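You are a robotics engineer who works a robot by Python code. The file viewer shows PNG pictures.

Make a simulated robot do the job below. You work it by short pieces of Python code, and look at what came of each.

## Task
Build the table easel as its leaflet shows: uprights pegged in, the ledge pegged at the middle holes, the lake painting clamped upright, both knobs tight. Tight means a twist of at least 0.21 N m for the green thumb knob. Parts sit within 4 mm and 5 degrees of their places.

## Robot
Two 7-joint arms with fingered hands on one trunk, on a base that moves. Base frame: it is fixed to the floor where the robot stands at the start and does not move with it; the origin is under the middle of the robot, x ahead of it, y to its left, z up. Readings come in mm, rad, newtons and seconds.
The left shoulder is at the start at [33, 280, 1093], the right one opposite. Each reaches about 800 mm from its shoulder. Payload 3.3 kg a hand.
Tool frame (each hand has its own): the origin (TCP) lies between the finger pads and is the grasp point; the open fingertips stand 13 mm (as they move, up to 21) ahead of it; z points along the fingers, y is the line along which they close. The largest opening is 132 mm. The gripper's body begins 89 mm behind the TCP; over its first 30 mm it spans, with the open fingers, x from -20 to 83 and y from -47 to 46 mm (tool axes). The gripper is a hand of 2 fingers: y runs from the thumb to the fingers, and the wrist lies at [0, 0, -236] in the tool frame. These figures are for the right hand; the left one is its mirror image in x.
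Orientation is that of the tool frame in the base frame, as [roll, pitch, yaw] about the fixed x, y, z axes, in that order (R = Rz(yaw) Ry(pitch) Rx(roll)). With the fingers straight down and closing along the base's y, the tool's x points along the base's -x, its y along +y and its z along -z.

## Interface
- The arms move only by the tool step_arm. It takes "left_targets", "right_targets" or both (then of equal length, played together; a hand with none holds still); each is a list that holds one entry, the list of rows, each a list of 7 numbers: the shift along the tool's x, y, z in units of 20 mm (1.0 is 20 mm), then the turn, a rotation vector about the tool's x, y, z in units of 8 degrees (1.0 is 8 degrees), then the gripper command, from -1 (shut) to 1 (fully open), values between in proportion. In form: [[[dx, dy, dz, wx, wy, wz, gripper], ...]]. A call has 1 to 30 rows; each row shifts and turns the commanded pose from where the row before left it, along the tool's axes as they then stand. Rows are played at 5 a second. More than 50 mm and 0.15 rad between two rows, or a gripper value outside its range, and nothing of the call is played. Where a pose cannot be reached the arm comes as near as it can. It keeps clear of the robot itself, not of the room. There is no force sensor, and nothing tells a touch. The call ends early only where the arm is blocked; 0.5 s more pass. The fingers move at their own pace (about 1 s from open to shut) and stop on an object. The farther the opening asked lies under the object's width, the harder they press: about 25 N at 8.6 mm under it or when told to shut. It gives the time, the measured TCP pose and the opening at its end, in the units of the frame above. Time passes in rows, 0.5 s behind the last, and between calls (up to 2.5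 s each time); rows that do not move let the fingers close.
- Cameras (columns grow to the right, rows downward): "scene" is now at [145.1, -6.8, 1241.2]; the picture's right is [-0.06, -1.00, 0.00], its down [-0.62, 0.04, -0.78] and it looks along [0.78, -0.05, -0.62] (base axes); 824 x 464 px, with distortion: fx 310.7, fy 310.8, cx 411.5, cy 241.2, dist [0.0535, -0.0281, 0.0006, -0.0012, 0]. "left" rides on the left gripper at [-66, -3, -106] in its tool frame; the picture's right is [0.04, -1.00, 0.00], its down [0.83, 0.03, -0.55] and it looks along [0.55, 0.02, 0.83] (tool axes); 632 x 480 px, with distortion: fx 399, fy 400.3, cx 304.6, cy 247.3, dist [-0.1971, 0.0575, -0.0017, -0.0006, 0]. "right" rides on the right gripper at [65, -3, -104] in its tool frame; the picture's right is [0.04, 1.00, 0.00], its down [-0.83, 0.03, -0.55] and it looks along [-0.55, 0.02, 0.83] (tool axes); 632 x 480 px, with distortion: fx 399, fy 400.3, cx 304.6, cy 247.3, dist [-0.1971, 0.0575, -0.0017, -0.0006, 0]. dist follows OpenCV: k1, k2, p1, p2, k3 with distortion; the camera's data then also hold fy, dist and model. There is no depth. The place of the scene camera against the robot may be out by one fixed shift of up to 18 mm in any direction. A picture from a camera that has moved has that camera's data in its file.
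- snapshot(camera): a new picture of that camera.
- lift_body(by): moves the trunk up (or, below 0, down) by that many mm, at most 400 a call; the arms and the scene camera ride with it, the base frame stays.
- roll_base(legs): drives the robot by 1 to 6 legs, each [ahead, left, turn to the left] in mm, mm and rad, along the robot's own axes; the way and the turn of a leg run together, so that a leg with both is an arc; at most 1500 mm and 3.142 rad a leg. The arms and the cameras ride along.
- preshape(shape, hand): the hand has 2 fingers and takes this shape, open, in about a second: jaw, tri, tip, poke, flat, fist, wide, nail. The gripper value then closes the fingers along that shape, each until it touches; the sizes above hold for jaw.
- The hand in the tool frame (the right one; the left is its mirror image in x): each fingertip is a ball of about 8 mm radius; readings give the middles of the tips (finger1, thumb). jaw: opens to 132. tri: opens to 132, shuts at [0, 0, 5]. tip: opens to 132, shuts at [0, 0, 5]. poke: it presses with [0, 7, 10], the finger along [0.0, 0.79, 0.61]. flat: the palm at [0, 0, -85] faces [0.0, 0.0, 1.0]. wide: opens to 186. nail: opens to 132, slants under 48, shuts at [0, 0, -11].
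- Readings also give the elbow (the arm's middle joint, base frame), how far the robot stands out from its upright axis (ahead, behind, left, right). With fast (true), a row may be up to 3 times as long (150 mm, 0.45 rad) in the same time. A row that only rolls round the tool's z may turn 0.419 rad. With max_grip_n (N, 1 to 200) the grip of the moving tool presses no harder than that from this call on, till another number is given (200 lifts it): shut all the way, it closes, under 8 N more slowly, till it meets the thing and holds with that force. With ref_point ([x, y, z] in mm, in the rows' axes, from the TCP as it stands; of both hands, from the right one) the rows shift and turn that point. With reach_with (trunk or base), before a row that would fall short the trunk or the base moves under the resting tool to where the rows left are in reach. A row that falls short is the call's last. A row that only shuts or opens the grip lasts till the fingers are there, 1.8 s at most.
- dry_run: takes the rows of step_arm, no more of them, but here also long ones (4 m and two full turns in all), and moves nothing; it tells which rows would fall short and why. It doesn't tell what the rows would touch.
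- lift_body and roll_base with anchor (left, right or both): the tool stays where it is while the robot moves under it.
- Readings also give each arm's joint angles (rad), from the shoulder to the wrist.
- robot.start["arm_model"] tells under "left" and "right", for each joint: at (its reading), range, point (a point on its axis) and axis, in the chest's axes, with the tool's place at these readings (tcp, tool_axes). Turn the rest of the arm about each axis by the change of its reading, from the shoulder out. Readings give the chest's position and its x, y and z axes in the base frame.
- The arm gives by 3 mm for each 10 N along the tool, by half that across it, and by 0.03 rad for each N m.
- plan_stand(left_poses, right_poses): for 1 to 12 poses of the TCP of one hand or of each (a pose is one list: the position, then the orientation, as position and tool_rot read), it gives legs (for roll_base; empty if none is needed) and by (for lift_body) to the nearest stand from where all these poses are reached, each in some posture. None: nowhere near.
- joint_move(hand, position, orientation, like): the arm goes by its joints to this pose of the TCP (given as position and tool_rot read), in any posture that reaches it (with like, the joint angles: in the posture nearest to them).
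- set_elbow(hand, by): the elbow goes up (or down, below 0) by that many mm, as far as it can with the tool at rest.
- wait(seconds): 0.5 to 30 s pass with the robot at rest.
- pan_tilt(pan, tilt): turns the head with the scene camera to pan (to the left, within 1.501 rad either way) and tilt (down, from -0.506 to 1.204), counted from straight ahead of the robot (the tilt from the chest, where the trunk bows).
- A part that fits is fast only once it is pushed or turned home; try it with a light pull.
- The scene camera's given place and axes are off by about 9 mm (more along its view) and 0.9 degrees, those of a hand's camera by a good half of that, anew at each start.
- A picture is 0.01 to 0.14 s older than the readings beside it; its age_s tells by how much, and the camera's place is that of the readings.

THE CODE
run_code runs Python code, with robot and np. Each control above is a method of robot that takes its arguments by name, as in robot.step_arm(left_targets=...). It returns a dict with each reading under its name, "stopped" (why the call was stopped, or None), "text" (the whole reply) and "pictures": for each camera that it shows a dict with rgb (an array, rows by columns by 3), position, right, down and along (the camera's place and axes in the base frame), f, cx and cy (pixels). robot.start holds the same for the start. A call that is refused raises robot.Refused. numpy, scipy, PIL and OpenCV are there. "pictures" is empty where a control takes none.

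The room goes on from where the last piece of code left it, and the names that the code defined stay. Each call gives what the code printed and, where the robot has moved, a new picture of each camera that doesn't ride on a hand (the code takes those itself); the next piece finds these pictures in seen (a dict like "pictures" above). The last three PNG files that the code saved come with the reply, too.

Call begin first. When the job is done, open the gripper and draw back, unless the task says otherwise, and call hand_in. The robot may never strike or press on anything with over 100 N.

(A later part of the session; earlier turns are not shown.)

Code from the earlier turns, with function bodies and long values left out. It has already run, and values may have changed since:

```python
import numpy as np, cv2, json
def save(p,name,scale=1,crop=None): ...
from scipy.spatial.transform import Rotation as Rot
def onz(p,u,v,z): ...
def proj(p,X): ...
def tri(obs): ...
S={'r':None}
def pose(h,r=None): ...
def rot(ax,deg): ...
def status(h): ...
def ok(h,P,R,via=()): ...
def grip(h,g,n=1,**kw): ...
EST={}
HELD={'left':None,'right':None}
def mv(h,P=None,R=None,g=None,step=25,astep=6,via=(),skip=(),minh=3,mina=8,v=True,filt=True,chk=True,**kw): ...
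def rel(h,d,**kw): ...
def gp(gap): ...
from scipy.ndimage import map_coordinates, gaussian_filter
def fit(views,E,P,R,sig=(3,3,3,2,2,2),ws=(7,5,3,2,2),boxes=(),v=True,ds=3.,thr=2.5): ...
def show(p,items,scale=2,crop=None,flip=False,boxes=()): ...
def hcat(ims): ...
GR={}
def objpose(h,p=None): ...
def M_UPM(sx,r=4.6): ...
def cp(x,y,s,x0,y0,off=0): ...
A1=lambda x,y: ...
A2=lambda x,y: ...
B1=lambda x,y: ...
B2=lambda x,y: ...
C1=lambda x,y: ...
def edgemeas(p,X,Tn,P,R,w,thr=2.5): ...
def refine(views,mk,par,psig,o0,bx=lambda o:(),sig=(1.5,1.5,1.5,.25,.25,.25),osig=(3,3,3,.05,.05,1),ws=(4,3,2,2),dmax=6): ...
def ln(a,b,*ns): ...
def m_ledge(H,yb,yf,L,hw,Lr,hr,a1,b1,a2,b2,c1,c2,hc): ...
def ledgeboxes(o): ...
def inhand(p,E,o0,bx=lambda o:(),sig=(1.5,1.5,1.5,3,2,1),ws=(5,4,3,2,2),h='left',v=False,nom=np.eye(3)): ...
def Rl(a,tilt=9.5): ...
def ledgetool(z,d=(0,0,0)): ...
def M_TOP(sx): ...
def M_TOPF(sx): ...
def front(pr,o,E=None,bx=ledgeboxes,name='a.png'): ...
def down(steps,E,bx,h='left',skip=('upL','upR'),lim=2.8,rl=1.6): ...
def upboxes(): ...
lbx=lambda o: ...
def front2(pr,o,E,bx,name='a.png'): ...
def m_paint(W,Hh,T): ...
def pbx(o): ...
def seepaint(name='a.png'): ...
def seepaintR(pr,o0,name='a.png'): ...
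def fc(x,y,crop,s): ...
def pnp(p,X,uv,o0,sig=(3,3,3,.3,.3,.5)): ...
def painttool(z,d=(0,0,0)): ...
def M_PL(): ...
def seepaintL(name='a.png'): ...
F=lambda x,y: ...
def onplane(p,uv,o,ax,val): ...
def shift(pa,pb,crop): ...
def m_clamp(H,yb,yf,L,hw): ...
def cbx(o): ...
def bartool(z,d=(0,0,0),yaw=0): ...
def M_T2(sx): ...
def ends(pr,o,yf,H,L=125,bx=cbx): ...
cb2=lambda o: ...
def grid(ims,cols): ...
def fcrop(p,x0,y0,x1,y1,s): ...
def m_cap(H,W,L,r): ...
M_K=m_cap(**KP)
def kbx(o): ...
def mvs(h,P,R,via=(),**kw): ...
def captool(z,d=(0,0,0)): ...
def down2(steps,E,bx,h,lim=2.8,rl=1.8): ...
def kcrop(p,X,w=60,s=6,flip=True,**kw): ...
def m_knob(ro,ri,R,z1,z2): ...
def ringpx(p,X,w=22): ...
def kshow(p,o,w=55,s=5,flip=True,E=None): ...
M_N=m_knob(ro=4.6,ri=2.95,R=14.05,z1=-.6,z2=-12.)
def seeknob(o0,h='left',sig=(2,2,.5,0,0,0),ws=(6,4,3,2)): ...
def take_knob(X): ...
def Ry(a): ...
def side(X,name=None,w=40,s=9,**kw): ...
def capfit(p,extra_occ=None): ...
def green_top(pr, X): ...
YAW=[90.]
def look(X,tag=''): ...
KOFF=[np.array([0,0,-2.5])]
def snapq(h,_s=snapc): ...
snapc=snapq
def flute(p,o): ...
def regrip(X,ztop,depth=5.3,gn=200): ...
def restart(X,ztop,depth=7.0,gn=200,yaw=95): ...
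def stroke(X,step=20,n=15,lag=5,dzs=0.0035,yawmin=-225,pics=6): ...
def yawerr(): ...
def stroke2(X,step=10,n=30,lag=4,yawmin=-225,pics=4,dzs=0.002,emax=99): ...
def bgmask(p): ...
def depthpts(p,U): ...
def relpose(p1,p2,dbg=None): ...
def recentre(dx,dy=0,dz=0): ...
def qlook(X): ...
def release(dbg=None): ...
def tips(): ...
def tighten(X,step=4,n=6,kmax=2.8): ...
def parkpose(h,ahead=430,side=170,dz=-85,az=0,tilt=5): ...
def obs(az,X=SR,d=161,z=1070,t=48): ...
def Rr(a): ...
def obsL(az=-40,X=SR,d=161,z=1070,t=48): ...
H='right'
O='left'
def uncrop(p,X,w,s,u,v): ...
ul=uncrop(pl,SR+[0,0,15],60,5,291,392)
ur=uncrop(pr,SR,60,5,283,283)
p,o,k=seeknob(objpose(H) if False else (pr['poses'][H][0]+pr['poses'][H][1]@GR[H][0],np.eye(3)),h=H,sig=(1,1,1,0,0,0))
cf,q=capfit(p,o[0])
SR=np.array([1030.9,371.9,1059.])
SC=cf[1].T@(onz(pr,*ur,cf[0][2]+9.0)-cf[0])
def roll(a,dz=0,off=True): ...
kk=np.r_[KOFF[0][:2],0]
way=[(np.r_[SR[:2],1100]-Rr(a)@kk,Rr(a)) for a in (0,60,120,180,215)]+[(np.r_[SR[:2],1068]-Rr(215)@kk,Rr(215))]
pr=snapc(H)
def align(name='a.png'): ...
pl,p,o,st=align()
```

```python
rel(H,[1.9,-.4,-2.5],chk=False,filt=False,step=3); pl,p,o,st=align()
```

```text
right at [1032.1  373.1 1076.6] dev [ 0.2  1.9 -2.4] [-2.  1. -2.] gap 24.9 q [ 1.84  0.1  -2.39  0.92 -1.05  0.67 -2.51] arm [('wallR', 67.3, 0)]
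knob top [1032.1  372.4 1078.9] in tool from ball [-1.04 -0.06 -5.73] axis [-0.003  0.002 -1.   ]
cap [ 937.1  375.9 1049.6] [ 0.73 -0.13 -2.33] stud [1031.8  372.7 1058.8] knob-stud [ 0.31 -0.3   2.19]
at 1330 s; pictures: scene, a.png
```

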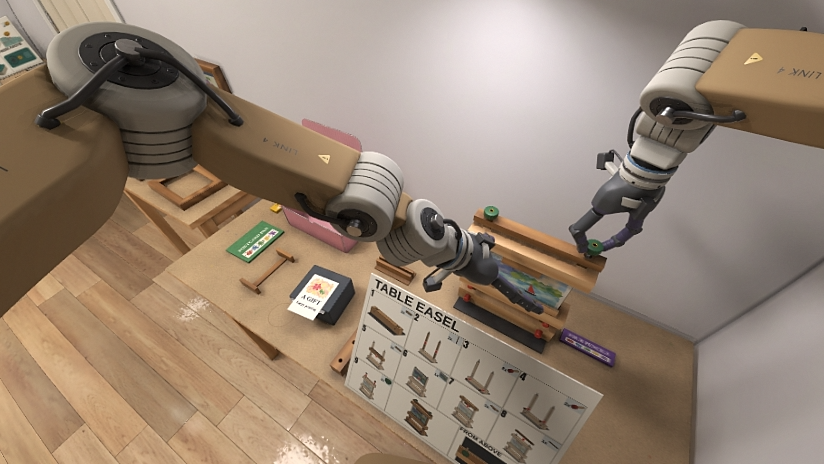

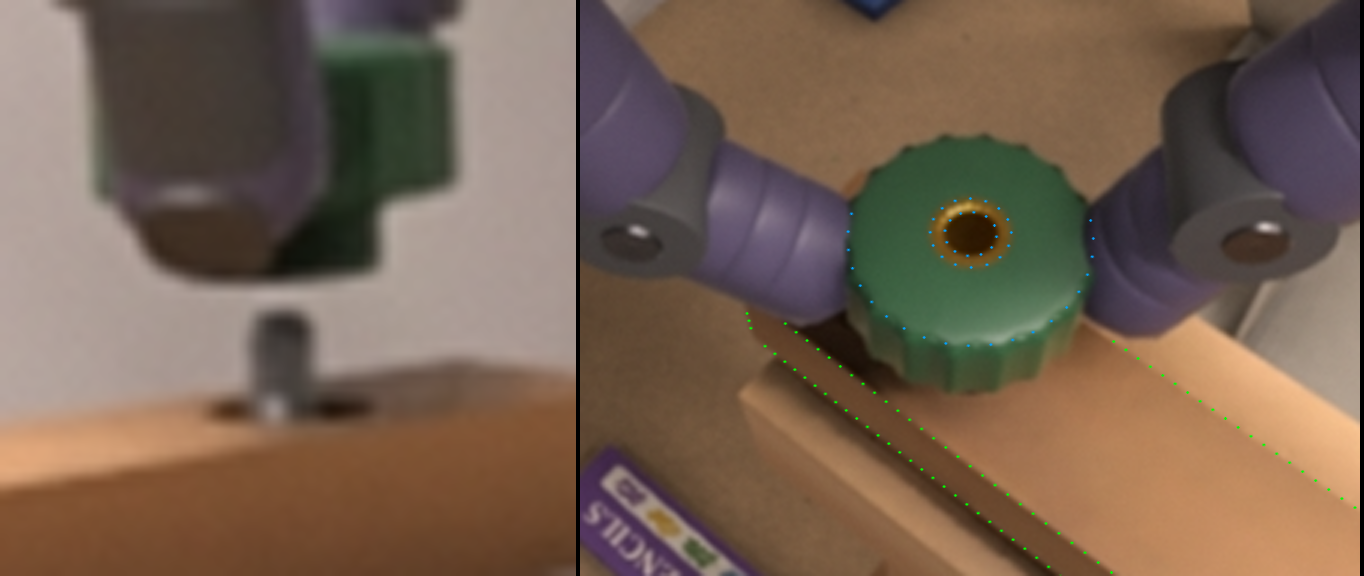

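```python
def side(X,name=None,w=40,s=9,**kw):
    pr=snapc(O); im=kcrop(pr,np.r_[X[:2],1062],w=w,s=s,**kw)
    if name: save(im,name)
    return pr,im
def yawerr():
    P,R=pose(H); return round(float(Rot.from_matrix(R@EST[H][1].T).as_rotvec()[2]*1000),1)
def flute(p,o):
    im=gaussian_filter(p['rgb'].astype(float),(.4,.4,0)); P,R=p['poses'][H]
    cam=np.degrees(np.arctan2(*(p['position']-o[0])[[1,0]])); a=np.arange(-50,50.1,.5); th=a+cam; v=0
    for z in np.arange(-4.5,-10,-.7):
        uv=proj(p,np.c_[14.5*np.cos(np.radians(th)),14.5*np.sin(np.radians(th)),np.full(len(th),z)]+o[0]); v=v+np.stack([map_coordinates(im[...,i],[uv[:,1],uv[:,0]],order=1) for i in range(3)],1)
    g=np.linalg.norm(np.gradient(gaussian_filter(np.log(v+20),(1.5,0)),axis=0),axis=1)**1.5; w=np.cos(np.radians(a)*1.8)**2; g=g-(g*w).sum()/w.sum()
    c=(g*w*np.exp(1j*18*np.radians(th))).sum(); ph=np.degrees(np.angle(c))/18; yawh=np.degrees(np.arctan2(R[1,1],R[0,1]))
    return float(round(ph%20,1)),float(round((ph-yawh+10)%20-10,1)),float(round(abs(c)/(np.abs(g)*w).sum(),2))
def look(X,tag='',v=True):
    p=snapc(H); P,R=p['poses'][H]; q=dict(p); q['occ']=np.c_[p['occ'][:,:3],p['occ'][:,3]-4]
    o=(P+R@KOFF[0],np.eye(3))
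    for ws in ((6,4,3),(3,2,2)): o=fit([q],M_N,*o,sig=(1,1,1,.0,.0,0),ws=ws,v=False,ds=2.)
    k=R.T@(o[0]-P); pr,im=side(X,w=32,s=6); KOFF[0]=k
    if v: print(tag,'yaw',YAW[0],'P',pose(H)[0].round(1),'cmdz',EST[H][0][2].round(1),'gap',S['r'][H+'_finger_gap'],'k',(k-[0,0,5]).round(1),'flute',flute(p,o),'top',green_top(pr,X),'yawerr',yawerr())
    return hcat([im,kshow(p,o,w=64,s=3)]),p,o
KOFF[0]=np.array([-.9,-.05,-1.])
ims=[look(SR)[0]]
for dz in (-3.5,-2,-1.5,-1.5,-1):
    rel(H,[0,0,dz],chk=False,filt=False,step=2,v=False); ims.append(look(SR)[0])
save(grid(ims,2),'a.png')
```

```text
yaw 215.0 P [1032.1  373.1 1076.6] cmdz 1079.0 gap 24.9 k [-0.6 -0.1 -6.5] flute (18.6, 3.8, 0.61) top 1060.49 yawerr -2.0
 yaw 215.0 P [1032.4  370.6 1074.8] cmdz 1075.5 gap 24.9 k [-0.7 -0.1 -6.4] flute (18.8, 3.9, 0.61) top 1064.8 yawerr -2.0
 yaw 215.0 P [1033.1  371.1 1072.8] cmdz 1073.5 gap 24.9 k [-0.8 -0.1 -6.1] flute (18.9, 3.9, 0.61) top 1063.14 yawerr -2.0
 yaw 215.0 P [1032.6  371.8 1072.5] cmdz 1072.0 gap 24.9 k [-0.6 -0.1 -6.4] flute (18.8, 4.0, 0.61) top 1061.86 yawerr -2.0
 yaw 215.0 P [1031.6  371.3 1069.6] cmdz 1070.5 gap 24.9 k [-0.8  0.1 -6.4] flute (19.1, 4.2, 0.6) top 1060.37 yawerr -2.0
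 yaw 215.0 P [1031.7  370.8 1069.6] cmdz 1069.5 gap 24.9 k [-0.9  0.1 -6.2] flute (19.2, 4.3, 0.6) top 1060.3 yawerr -2.0
at 1333 s; pictures: scene, a.png
```

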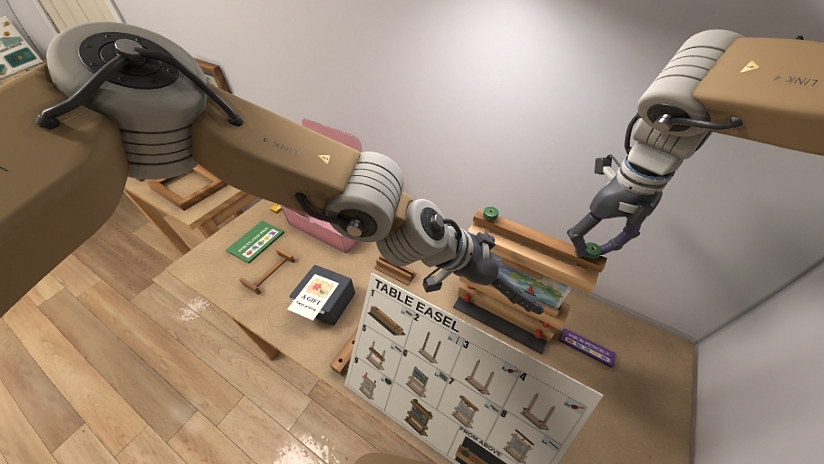

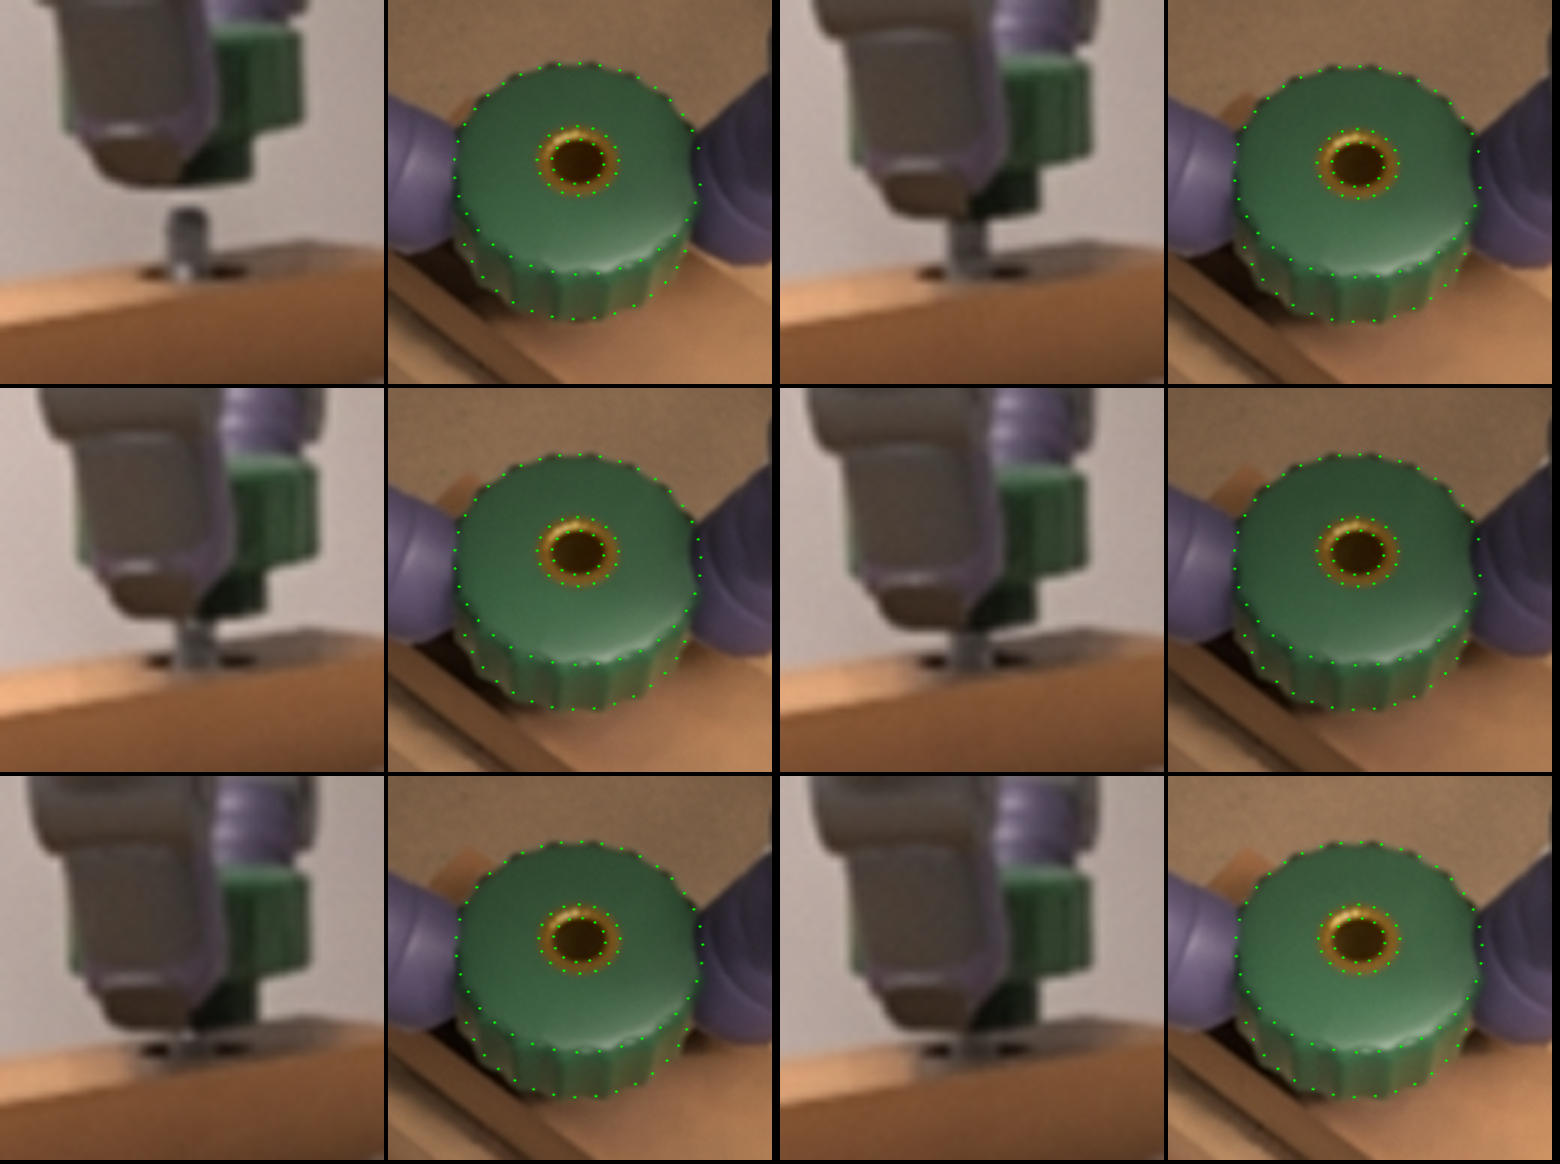

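```python
rel(H,[0,0,-.6],chk=False,filt=False,step=2,v=False)
ims=[]
for i in range(8):
    roll(-38.75,-0.1); ims.append(look(SR)[0])
save(grid(ims,2),'a.png'); status(H)
```

```text
yaw 176.25 P [1031.8  371.3 1070.3] cmdz 1068.8 gap 25.0 k [-0.8  0.2 -6.6] flute (1.5, 4.8, 0.55) top 1073.54 yawerr 11.3
 yaw 137.5 P [1032.1  371.1 1070. ] cmdz 1068.7 gap 25.0 k [-0.2  0.2 -7.7] flute (2.5, 5.0, 0.61) top 1070.74 yawerr 0.6
 yaw 98.75 P [1031.9  371.3 1070.1] cmdz 1068.6 gap 25.1 k [ 0.1  0.9 -8.1] flute (3.7, 5.2, 0.55) top 1070.67 yawerr -2.1
 yaw 60.0 P [1033.1  371.7 1069.7] cmdz 1068.5 gap 25.1 k [-0.2  1.  -7.9] flute (3.8, 3.7, 0.56) top 1070.51 yawerr 2.2
 yaw 21.25 P [1033.1  371.5 1069.3] cmdz 1068.4 gap 25.2 k [-0.4  1.1 -7.6] flute (4.8, 3.5, 0.49) top 1072.32 yawerr 3.6
 yaw -17.5 P [1034.4  370.4 1068.7] cmdz 1068.3 gap 25.2 k [-0.3  1.1 -7.9] flute (5.8, 3.5, 0.47) top 1073.24 yawerr -0.1
 yaw -56.25 P [1032.9  370.5 1068.6] cmdz 1068.2 gap 25.2 k [-0.4  1.2 -7.9] flute (7.7, 4.1, 0.41) top 1070.22 yawerr -0.8
 yaw -95.0 P [1033.1  371.2 1068.8] cmdz 1068.1 gap 25.2 k [-0.1  1.1 -8. ] flute (9.7, 4.7, 0.57) top 1072.86 yawerr 1.3
right P [1033.1  371.2 1068.8] z [ 0.005  0.008 -1.   ] y [0.087 0.996 0.009] gap 25.2 q [1.695, 0.12, -2.046, 0.726, -1.344, 0.41, 2.632] elb [1155.  194. 1404.]
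at 1346 s; pictures: scene, a.png
```

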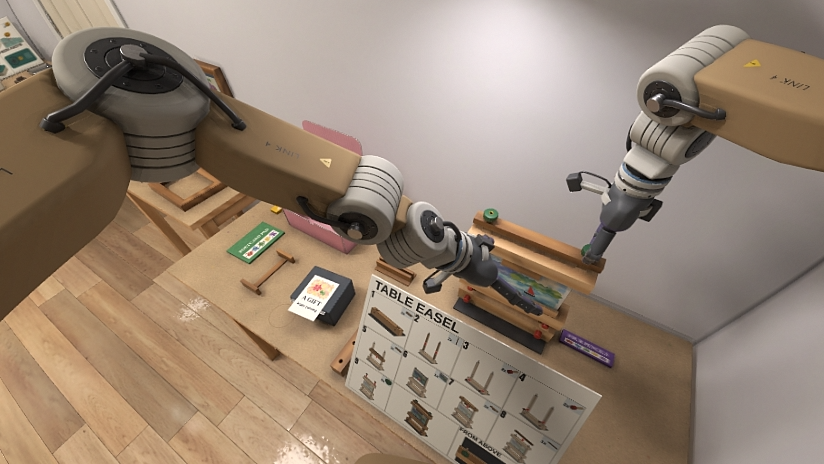

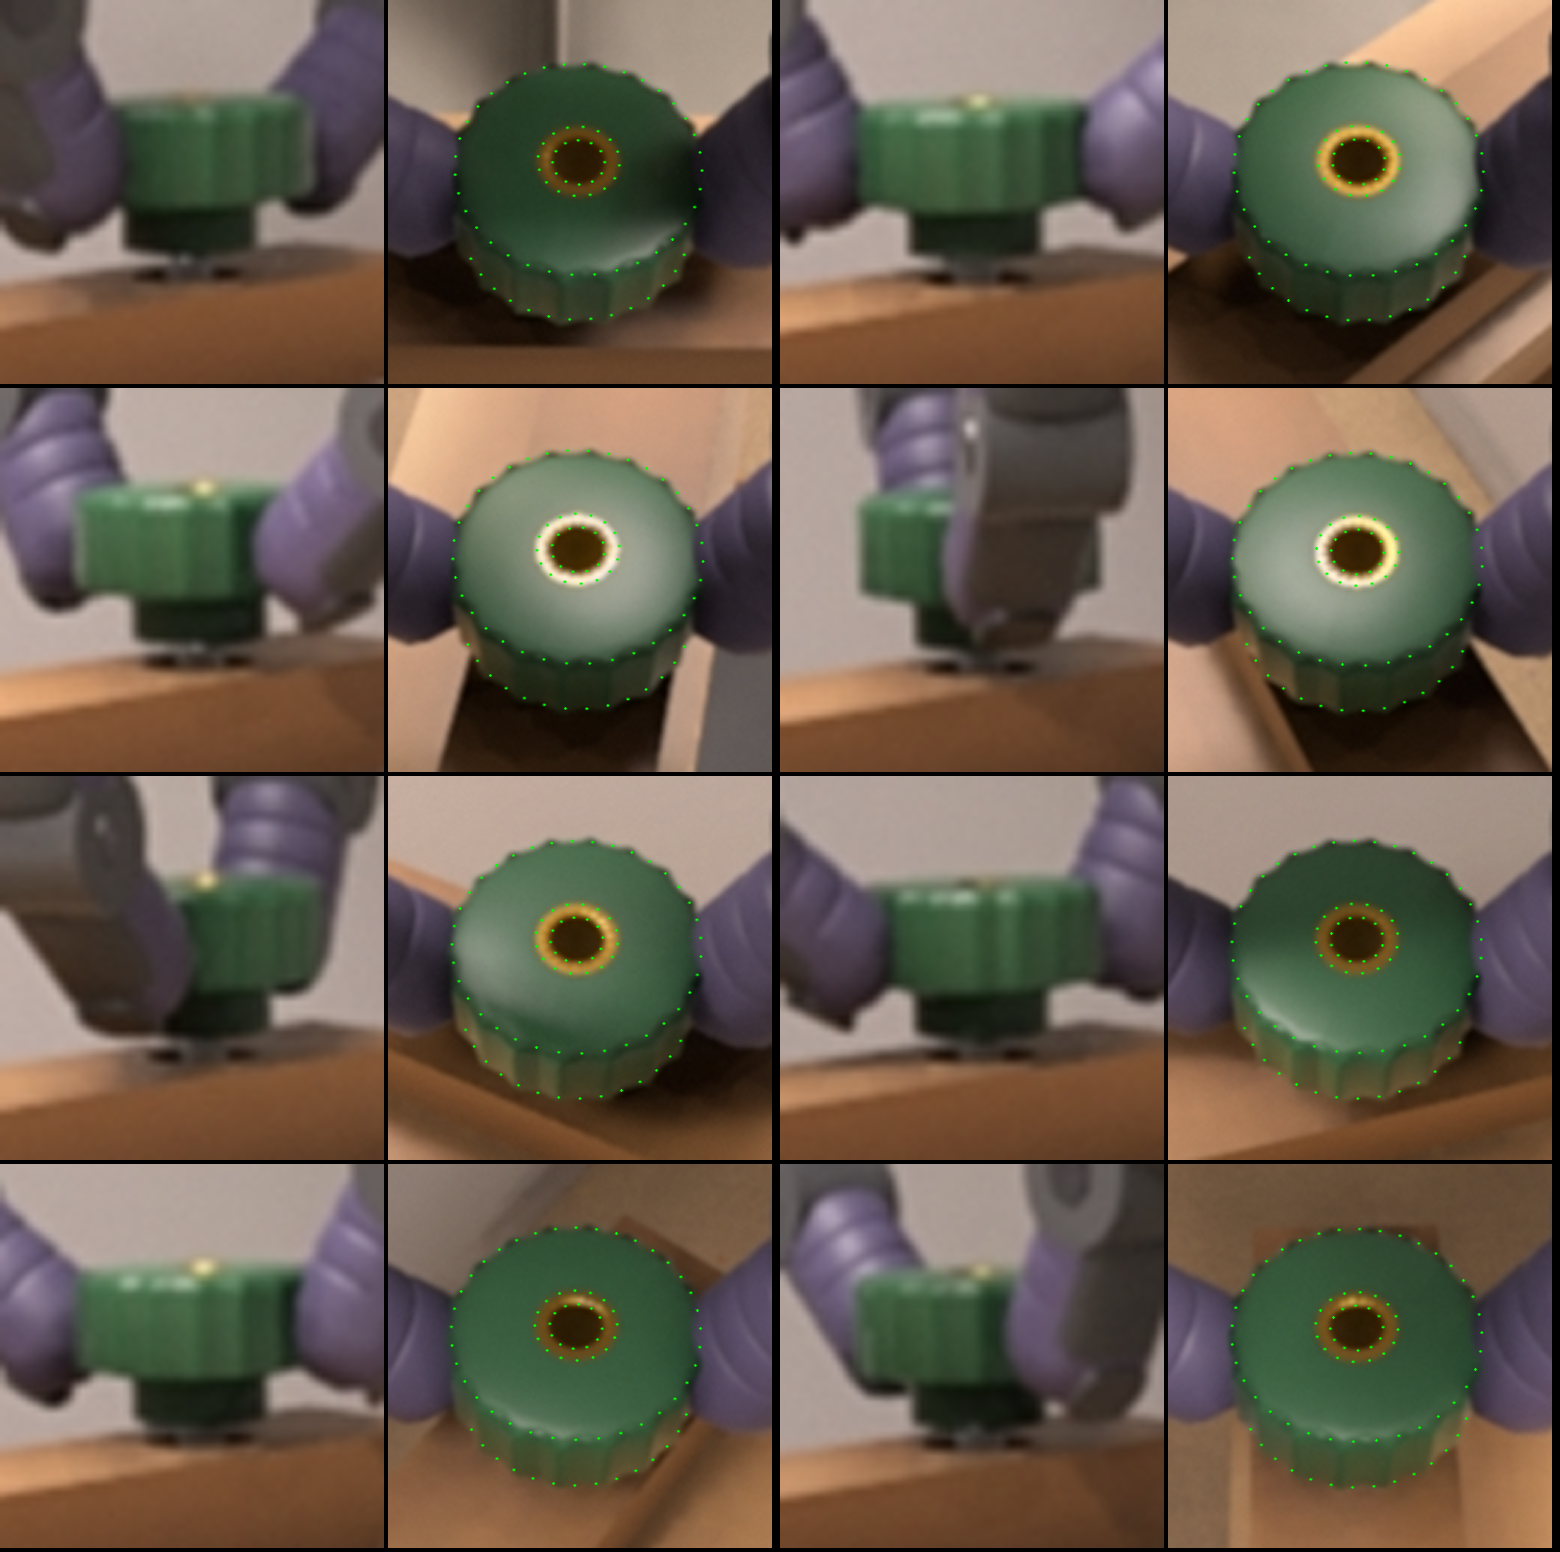

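```python
ims=[side(SR,w=32,s=8)[1]]
for dz in (1.5,1.2):
    rel(H,[0,0,dz],chk=False,filt=False,step=2,v=False); look(SR); ims.append(side(SR,w=32,s=8)[1])
rel(H,[0,0,-2.2],chk=False,filt=False,step=2,v=False)
save(hcat(ims),'a.png')
```

```text
yaw -95.0 P [1032.9  370.6 1069.4] cmdz 1069.6 gap 25.1 k [-0.   1.1 -7.5] flute (9.6, 4.5, 0.58) top 1070.16 yawerr 3.4
 yaw -95.0 P [1032.8  370.1 1069.6] cmdz 1070.8 gap 24.9 k [-0.1  1.2 -7.1] flute (9.7, 4.6, 0.55) top 1070.24 yawerr 3.3
at 1349 s; pictures: scene, a.png
```

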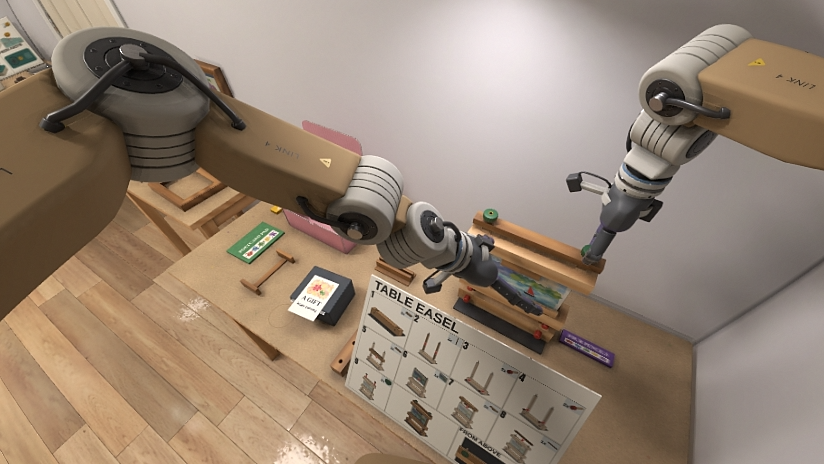

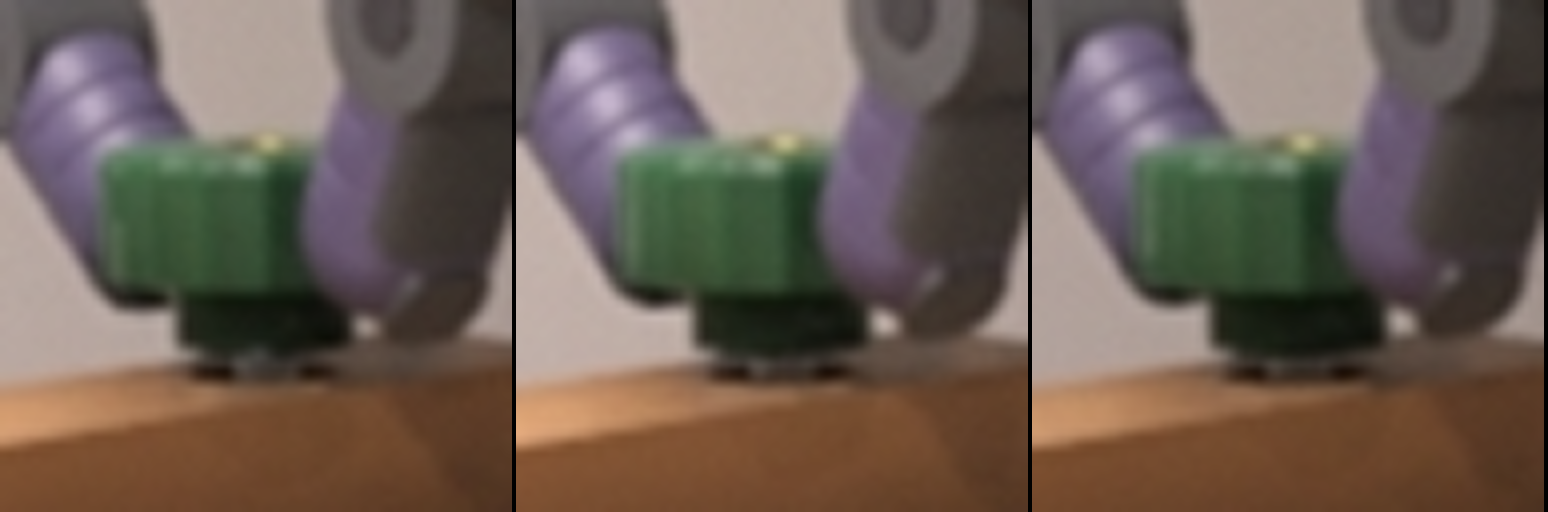

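```python
HELD[H]=None
def regrip(X,ztop,depth=7,gn=200,x0=0.):
    o=(np.r_[X[:2],ztop],np.eye(3))
    for i in range(4):
        p,o,k=seeknob((o[0],np.eye(3)),h=H,sig=(2,2,2,0,0,0),ws=(5,3,2,2))
        if abs(k[0]-x0)<.45 and abs(k[1])<.6 and abs(k[2]+depth)<.8: break
        if i<3: rel(H,EST[H][1]@[k[0]-x0,k[1],k[2]+depth]*(.9 if i==0 else .6),filt=False,chk=False,v=False,step=4)
    KOFF[0]=k+[0,0,5]; print('gap',grip(H,-1,n=2,max_grip_n=gn))
def restart(X,ztop,depth=7.0,gn=200,yaw=215,x0=0.):
    grip(H,gp(40),max_grip_n=200); roll(yaw-YAW[0],off=False); regrip(X,ztop,depth,gn,x0)
def stroke(X,step=15,n=30,lag=5,yawmin=-100,pics=4,dzs=0.0025,kmax=3):
    im,p,o=look(X); ims=[im]; last=flute(p,o)[1]; tot=0
    for i in range(n):
        if YAW[0]-step<yawmin: break
        roll(-step,-dzs*step,off=False); im,p,o=look(X,v=False)
        ims.append(im); F=flute(p,o); f=F[1]; tot+=(f-last+4)%20-4; last=f
        print('yaw',YAW[0],'P',pose(H)[0].round(1),'gap',S['r'][H+'_finger_gap'],'k',(KOFF[0]-[0,0,5]).round(1),'flute',F,'lag',round(tot,1),'yawerr',yawerr())
        if tot>lag or abs(KOFF[0][0])>kmax: break
    save(grid(ims[-pics:],2),'a.png'); return tot
restart(SR+[1,0,0],1071,7.0); stroke(SR,15)
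```

```text
knob top [1032.1  372.  1070.9] in tool from ball [ 0.71  1.83 -6.7 ] axis [-0.002  0.002 -1.   ]
knob top [1033.3  371.8 1069.1] in tool from ball [ 0.4  -0.36 -6.85] axis [-0.001  0.001 -1.   ]
gap 24.4
 yaw 215.0 P [1034.5  369.4 1067.1] cmdz 1068.3 gap 24.4 k [ 2.   0.1 -7.2] flute (10.1, -5.0, 0.5) top 1072.83 yawerr 4.0
yaw 200.0 P [1034.2  369.4 1067.1] gap 24.4 k [ 2.7  0.2 -8.3] flute (15.5, -4.9, 0.51) lag 0.1 yawerr 10.8
yaw 185.0 P [1033.8  369.6 1067.6] gap 24.7 k [ 2.  -0.4 -6.8] flute (0.8, -4.4, 0.49) lag 0.6 yawerr 4.6
yaw 170.0 P [1032.5  371.3 1069. ] gap 24.3 k [ 3.2 -0.5 -8.2] flute (5.8, -4.2, 0.55) lag 0.8 yawerr 0.4
at 1366 s; pictures: scene, a.png
```

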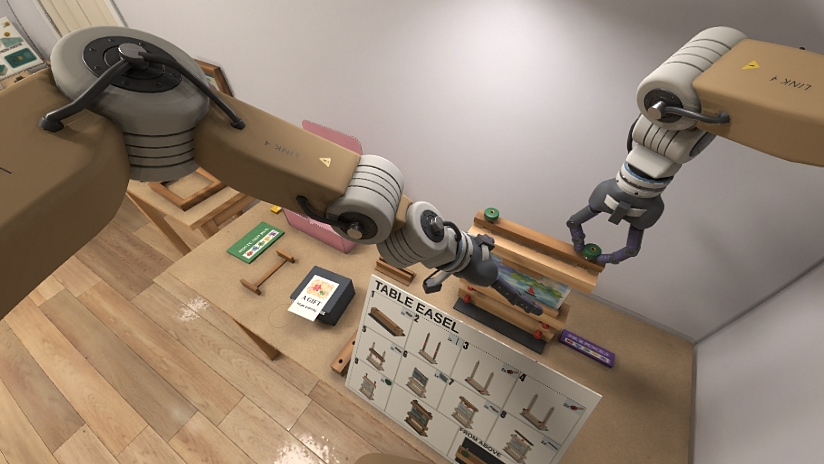

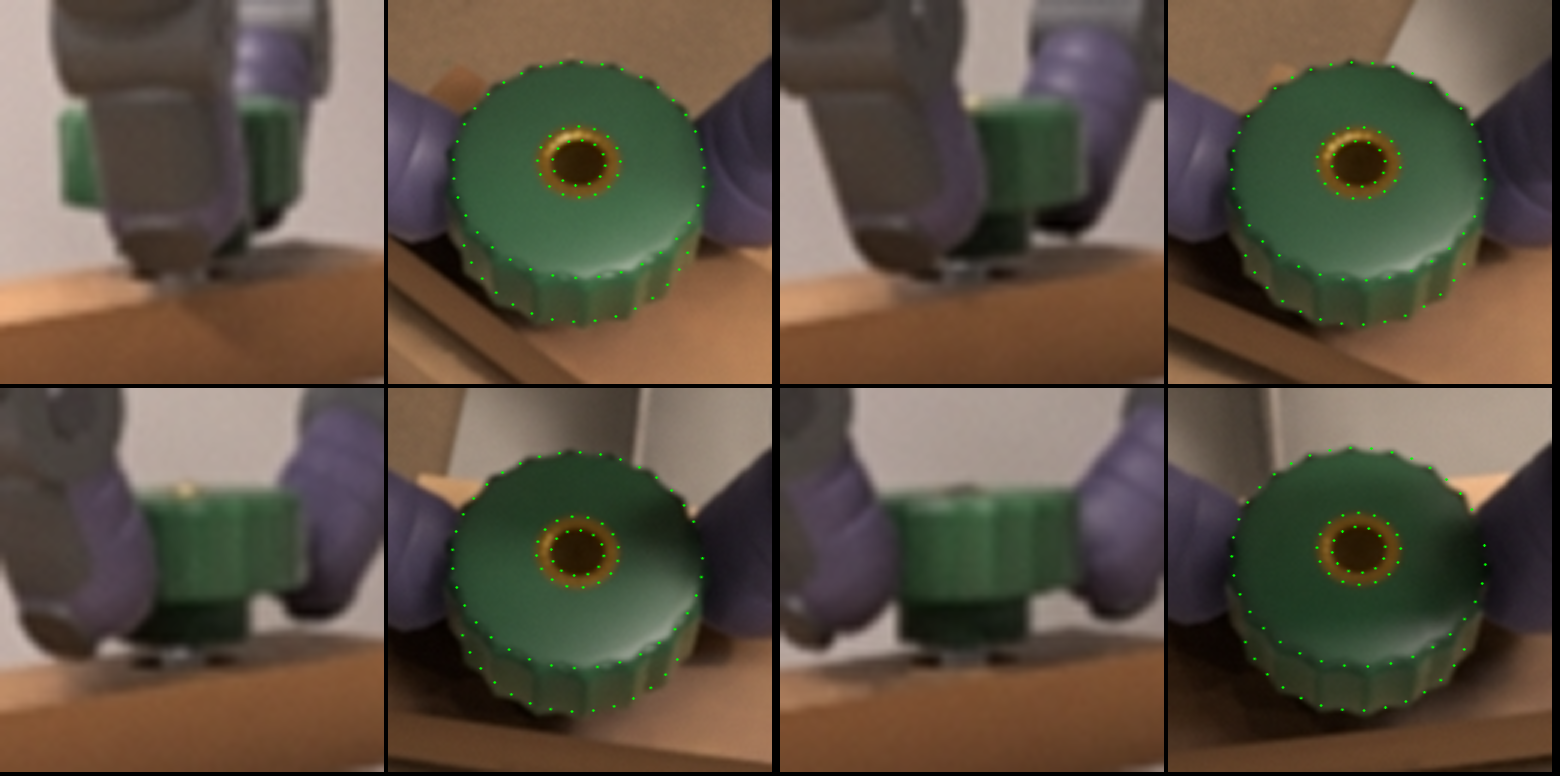

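```python
def goodgrip(X,depth=7.2,tol=.9,gapmax=25.2,tries=5,x0=0.):
    for i in range(tries):
        im,p,o=look(X,v=False); im,p,o=look(X); k=KOFF[0]-[0,0,5]; g=S['r'][H+'_finger_gap']
        if abs(k[0]-x0)<tol and g<gapmax and abs(k[2]+depth)<1.3: return True
        if i==tries-1: break
        grip(H,gp(38),n=2); im,p,o=look(X,v=False); im,p,o=look(X,v=False); k2=KOFF[0]-[0,0,5]; print('   open',k2.round(1))
        d=np.array([.5*(k[0]-x0)+.4*(k2[0]-x0),.7*k2[1],.7*((k[2]+k2[2])/2+depth)])
        rel(H,EST[H][1]@d,filt=False,chk=False,v=False,step=4); grip(H,-1,n=2,max_grip_n=200)
    return False
print(goodgrip(SR))
stroke(SR,15)
```

```text
yaw 170.0 P [1032.5  371.3 1069. ] cmdz 1068.2 gap 24.3 k [ 3.2 -0.5 -8.3] flute (5.8, -4.3, 0.56) top 1073.22 yawerr 0.4
   open [ 1.1 -0.7 -7.6]
 yaw 170.0 P [1033.9  373.4 1067.8] cmdz 1068.7 gap 24.2 k [-1.3 -0.4 -8.1] flute (7.9, -2.1, 0.57) top 1069.95 yawerr 0.4
   open [-0.6 -0.9 -8.5]
 yaw 170.0 P [1033.7  373.  1068. ] cmdz 1069.5 gap 24.6 k [-0.8 -0.1 -7.7] flute (9.2, -0.8, 0.56) top 1070.03 yawerr 1.4
True
 yaw 170.0 P [1033.7  373.  1068. ] cmdz 1069.5 gap 24.6 k [-0.8 -0.1 -7.7] flute (9.3, -0.8, 0.57) top 1070.02 yawerr 1.4
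yaw 155.0 P [1033.   372.1 1070.3] gap 24.6 k [-0.7  0.  -7.6] flute (15.0, -0.1, 0.55) lag 0.7 yawerr 3.2
yaw 140.0 P [1032.8  371.9 1070.5] gap 24.6 k [-0.7  0.1 -7.6] flute (1.0, 0.8, 0.58) lag 1.6 yawerr 3.0
yaw 125.0 P [1032.9  372.2 1070.6] gap 24.5 k [-0.9  0.2 -7.3] flute (6.2, 1.2, 0.55) lag 2.0 yawerr 0.8
yaw 110.0 P [1033.2  372.5 1070.3] gap 24.5 k [-0.9  0.3 -7.3] flute (11.6, 1.4, 0.52) lag 2.2 yawerr 5.6
yaw 95.0 P [1032.8  372.5 1070.3] gap 24.2 k [-0.8  0.3 -7.6] flute (15.7, 0.5, 0.5) lag 1.3 yawerr -0.6
yaw 80.0 P [1032.6  372.2 1070.3] gap 24.2 k [-0.7  0.3 -7.5] flute (0.5, 0.4, 0.56) lag 1.2 yawerr 6.2
yaw 65.0 P [1032.2  371.  1069.6] gap 24.2 k [-1.1  0.3 -7.1] flute (4.4, -0.6, 0.59) lag 0.2 yawerr 4.0
yaw 50.0 P [1032.1  370.9 1069.7] gap 24.2 k [-0.9  0.4 -7.1] flute (10.0, -0.3, 0.61) lag 0.5 yawerr 4.8
yaw 35.0 P [1033.1  371.8 1069.6] gap 24.2 k [-1.2  0.4 -6.6] flute (14.7, -0.2, 0.62) lag 0.6 yawerr 1.6
yaw 20.0 P [1033.5  371.6 1069.3] gap 24.2 k [-1.   0.4 -7. ] flute (0.1, -0.0, 0.61) lag 0.8 yawerr 4.4
yaw 5.0 P [1033.9  371.4 1070.6] gap 24.2 k [-1.   0.3 -7.1] flute (5.1, -0.2, 0.62) lag 0.6 yawerr 6.2
yaw -10.0 P [1033.6  371.5 1071.1] gap 24.2 k [-1.3  0.3 -6.3] flute (10.1, 0.1, 0.62) lag 0.9 yawerr -0.0
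yaw -25.0 P [1033.4  371.5 1071. ] gap 24.2 k [-1.4  0.3 -6.1] flute (15.5, 0.6, 0.58) lag 1.4 yawerr 0.8
yaw -40.0 P [1033.8  371.3 1070.6] gap 24.2 k [-1.2  0.3 -6.4] flute (1.2, 1.1, 0.56) lag 1.9 yawerr 4.6
yaw -55.0 P [1033.6  371.3 1070.6] gap 24.2 k [-1.3  0.2 -6.1] flute (6.4, 1.3, 0.52) lag 2.1 yawerr 2.4
yaw -70.0 P [1033.5  371.6 1071.1] gap 24.1 k [-1.3  0.2 -5.8] flute (11.9, 1.8, 0.5) lag 2.6 yawerr 3.0
yaw -85.0 P [1032.6  371.7 1070.4] gap 24.1 k [-1.4  0.2 -5.7] flute (16.9, 1.7, 0.51) lag 2.5 yawerr 5.8
yaw -100.0 P [1032.6  372.2 1070.6] gap 24.1 k [-1.4  0.1 -5.5] flute (2.5, 2.4, 0.55) lag 3.2 yawerr -0.4
at 1388 s; pictures: scene, a.png
```

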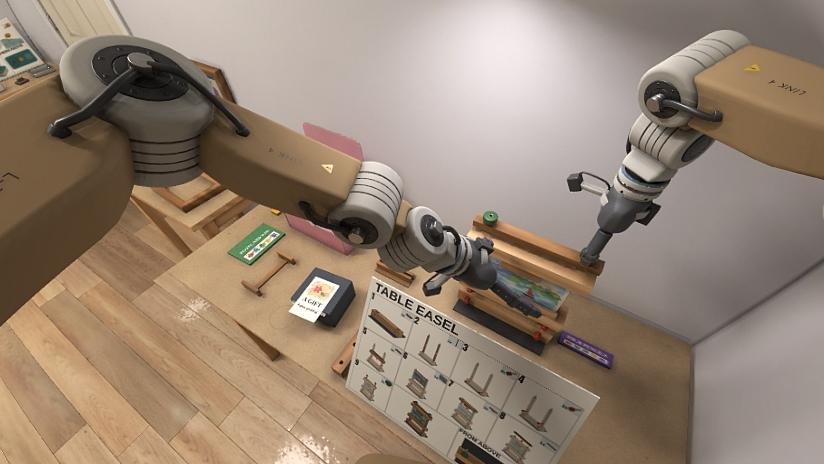

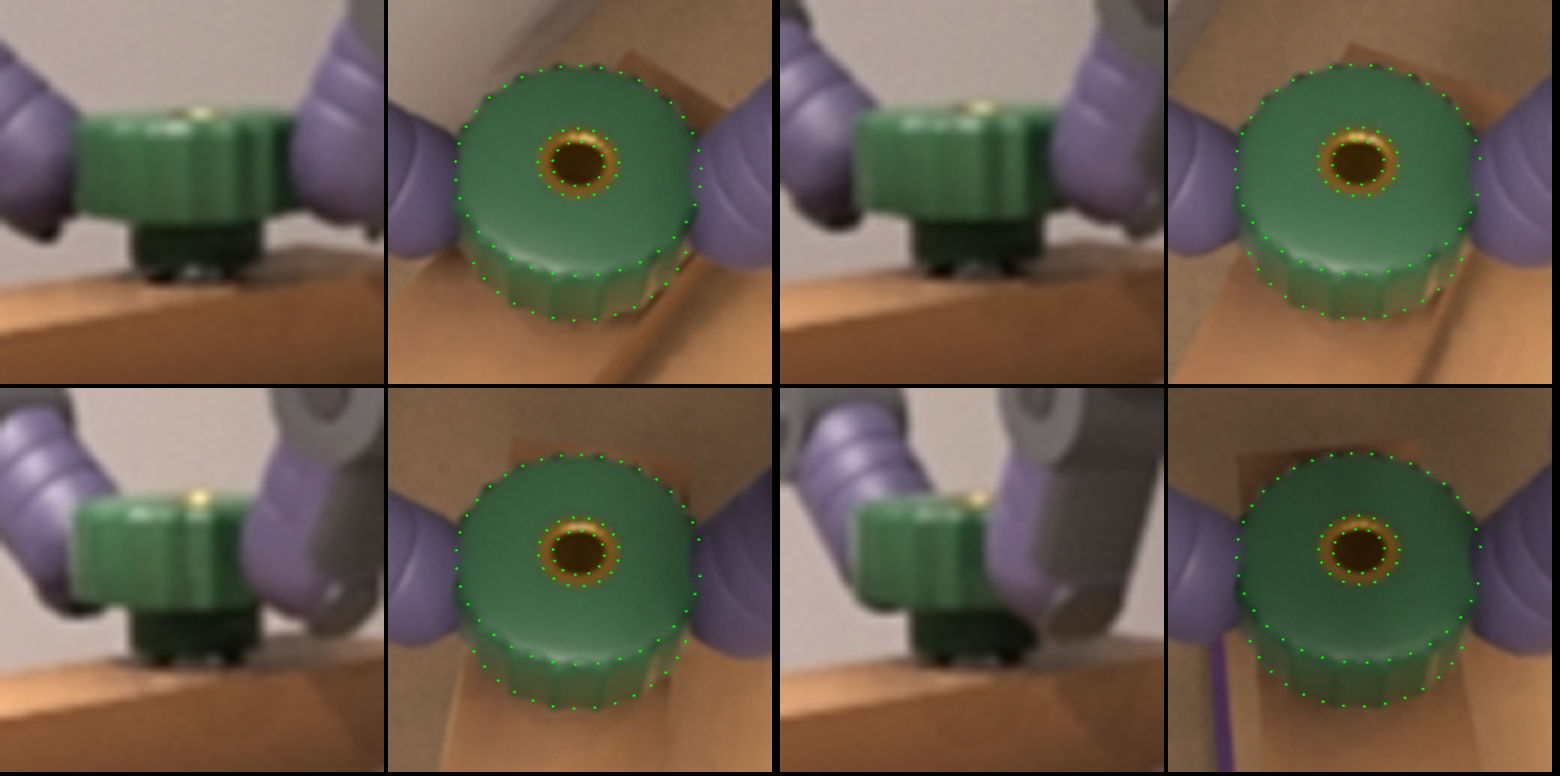

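```python
restart(SR+[1.5,0,0],1070,7.2,x0=-.5); print(goodgrip(SR)); stroke(SR,15)
```

```text
knob top [1033.4  372.8 1069.6] in tool from ball [-1.01  0.51 -4.79] axis [-0.002  0.003 -1.   ]
knob top [1032.6  371.1 1068.8] in tool from ball [-0.72 -0.74 -6.97] axis [-0.002  0.004 -1.   ]
knob top [1032.7  371.1 1068.8] in tool from ball [-0.64 -0.66 -7.01] axis [-0.002  0.004 -1.   ]
knob top [1033.8  370.4 1069.8] in tool from ball [-0.33  0.41 -6.72] axis [-0.003  0.004 -1.   ]
gap 26.2
 yaw 215.0 P [1034.1  370.  1067.7] cmdz 1066.4 gap 26.2 k [ 1.1  0.6 -7. ] flute (3.1, 8.1, 0.56) top 1072.92 yawerr 1.0
   open [ 0.3  0.2 -6.8]
 yaw 215.0 P [1031.9  372.1 1068.7] cmdz 1066.2 gap 25.2 k [ 0.6  0.2 -7.1] flute (3.6, 8.6, 0.57) top 1071.99 yawerr 1.0
   open [-0.6 -0.4 -7.2]
 yaw 215.0 P [1032.1  372.1 1068.5] cmdz 1066.2 gap 25.1 k [ 1.   0.3 -7.4] flute (3.9, 9.0, 0.56) top 1072.26 yawerr 1.0
   open [-0.3 -0.2 -7.2]
 yaw 215.0 P [1031.   372.4 1068.2] cmdz 1066.2 gap 26.0 k [-1.9  1.  -7.5] flute (0.5, 5.4, 0.6) top 1073.99 yawerr 3.0
   open [-1.6  0.8 -6.8]
 yaw 215.0 P [1033.1  370.4 1067.1] cmdz 1066.2 gap 24.8 k [ 1.7  1.2 -7.2] flute (1.6, 6.7, 0.57) top 1075.14 yawerr 1.0
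False
 yaw 215.0 P [1033.1  370.4 1067.1] cmdz 1066.2 gap 24.8 k [ 1.8  1.2 -7.3] flute (1.8, 6.8, 0.59) top 1075.2 yawerr 1.0
yaw 200.0 P [1031.8  370.7 1066.4] gap 24.7 k [ 1.9  1.2 -7.3] flute (8.0, 7.8, 0.55) lag 1.0 yawerr 4.8
yaw 185.0 P [1032.1  371.  1066.5] gap 24.7 k [ 2.1  1.  -7.3] flute (13.2, 7.9, 0.58) lag 1.1 yawerr 8.6
yaw 170.0 P [1031.8  370.8 1066.6] gap 23.9 k [ 2.9  0.6 -8.3] flute (18.0, 7.7, 0.56) lag 0.9 yawerr 5.4
yaw 155.0 P [1032.5  372.3 1066.2] gap 23.2 k [ 3.9  0.4 -9.5] flute (3.7, 8.6, 0.62) lag 1.8 yawerr 1.2
at 1420 s; pictures: scene, a.png
```

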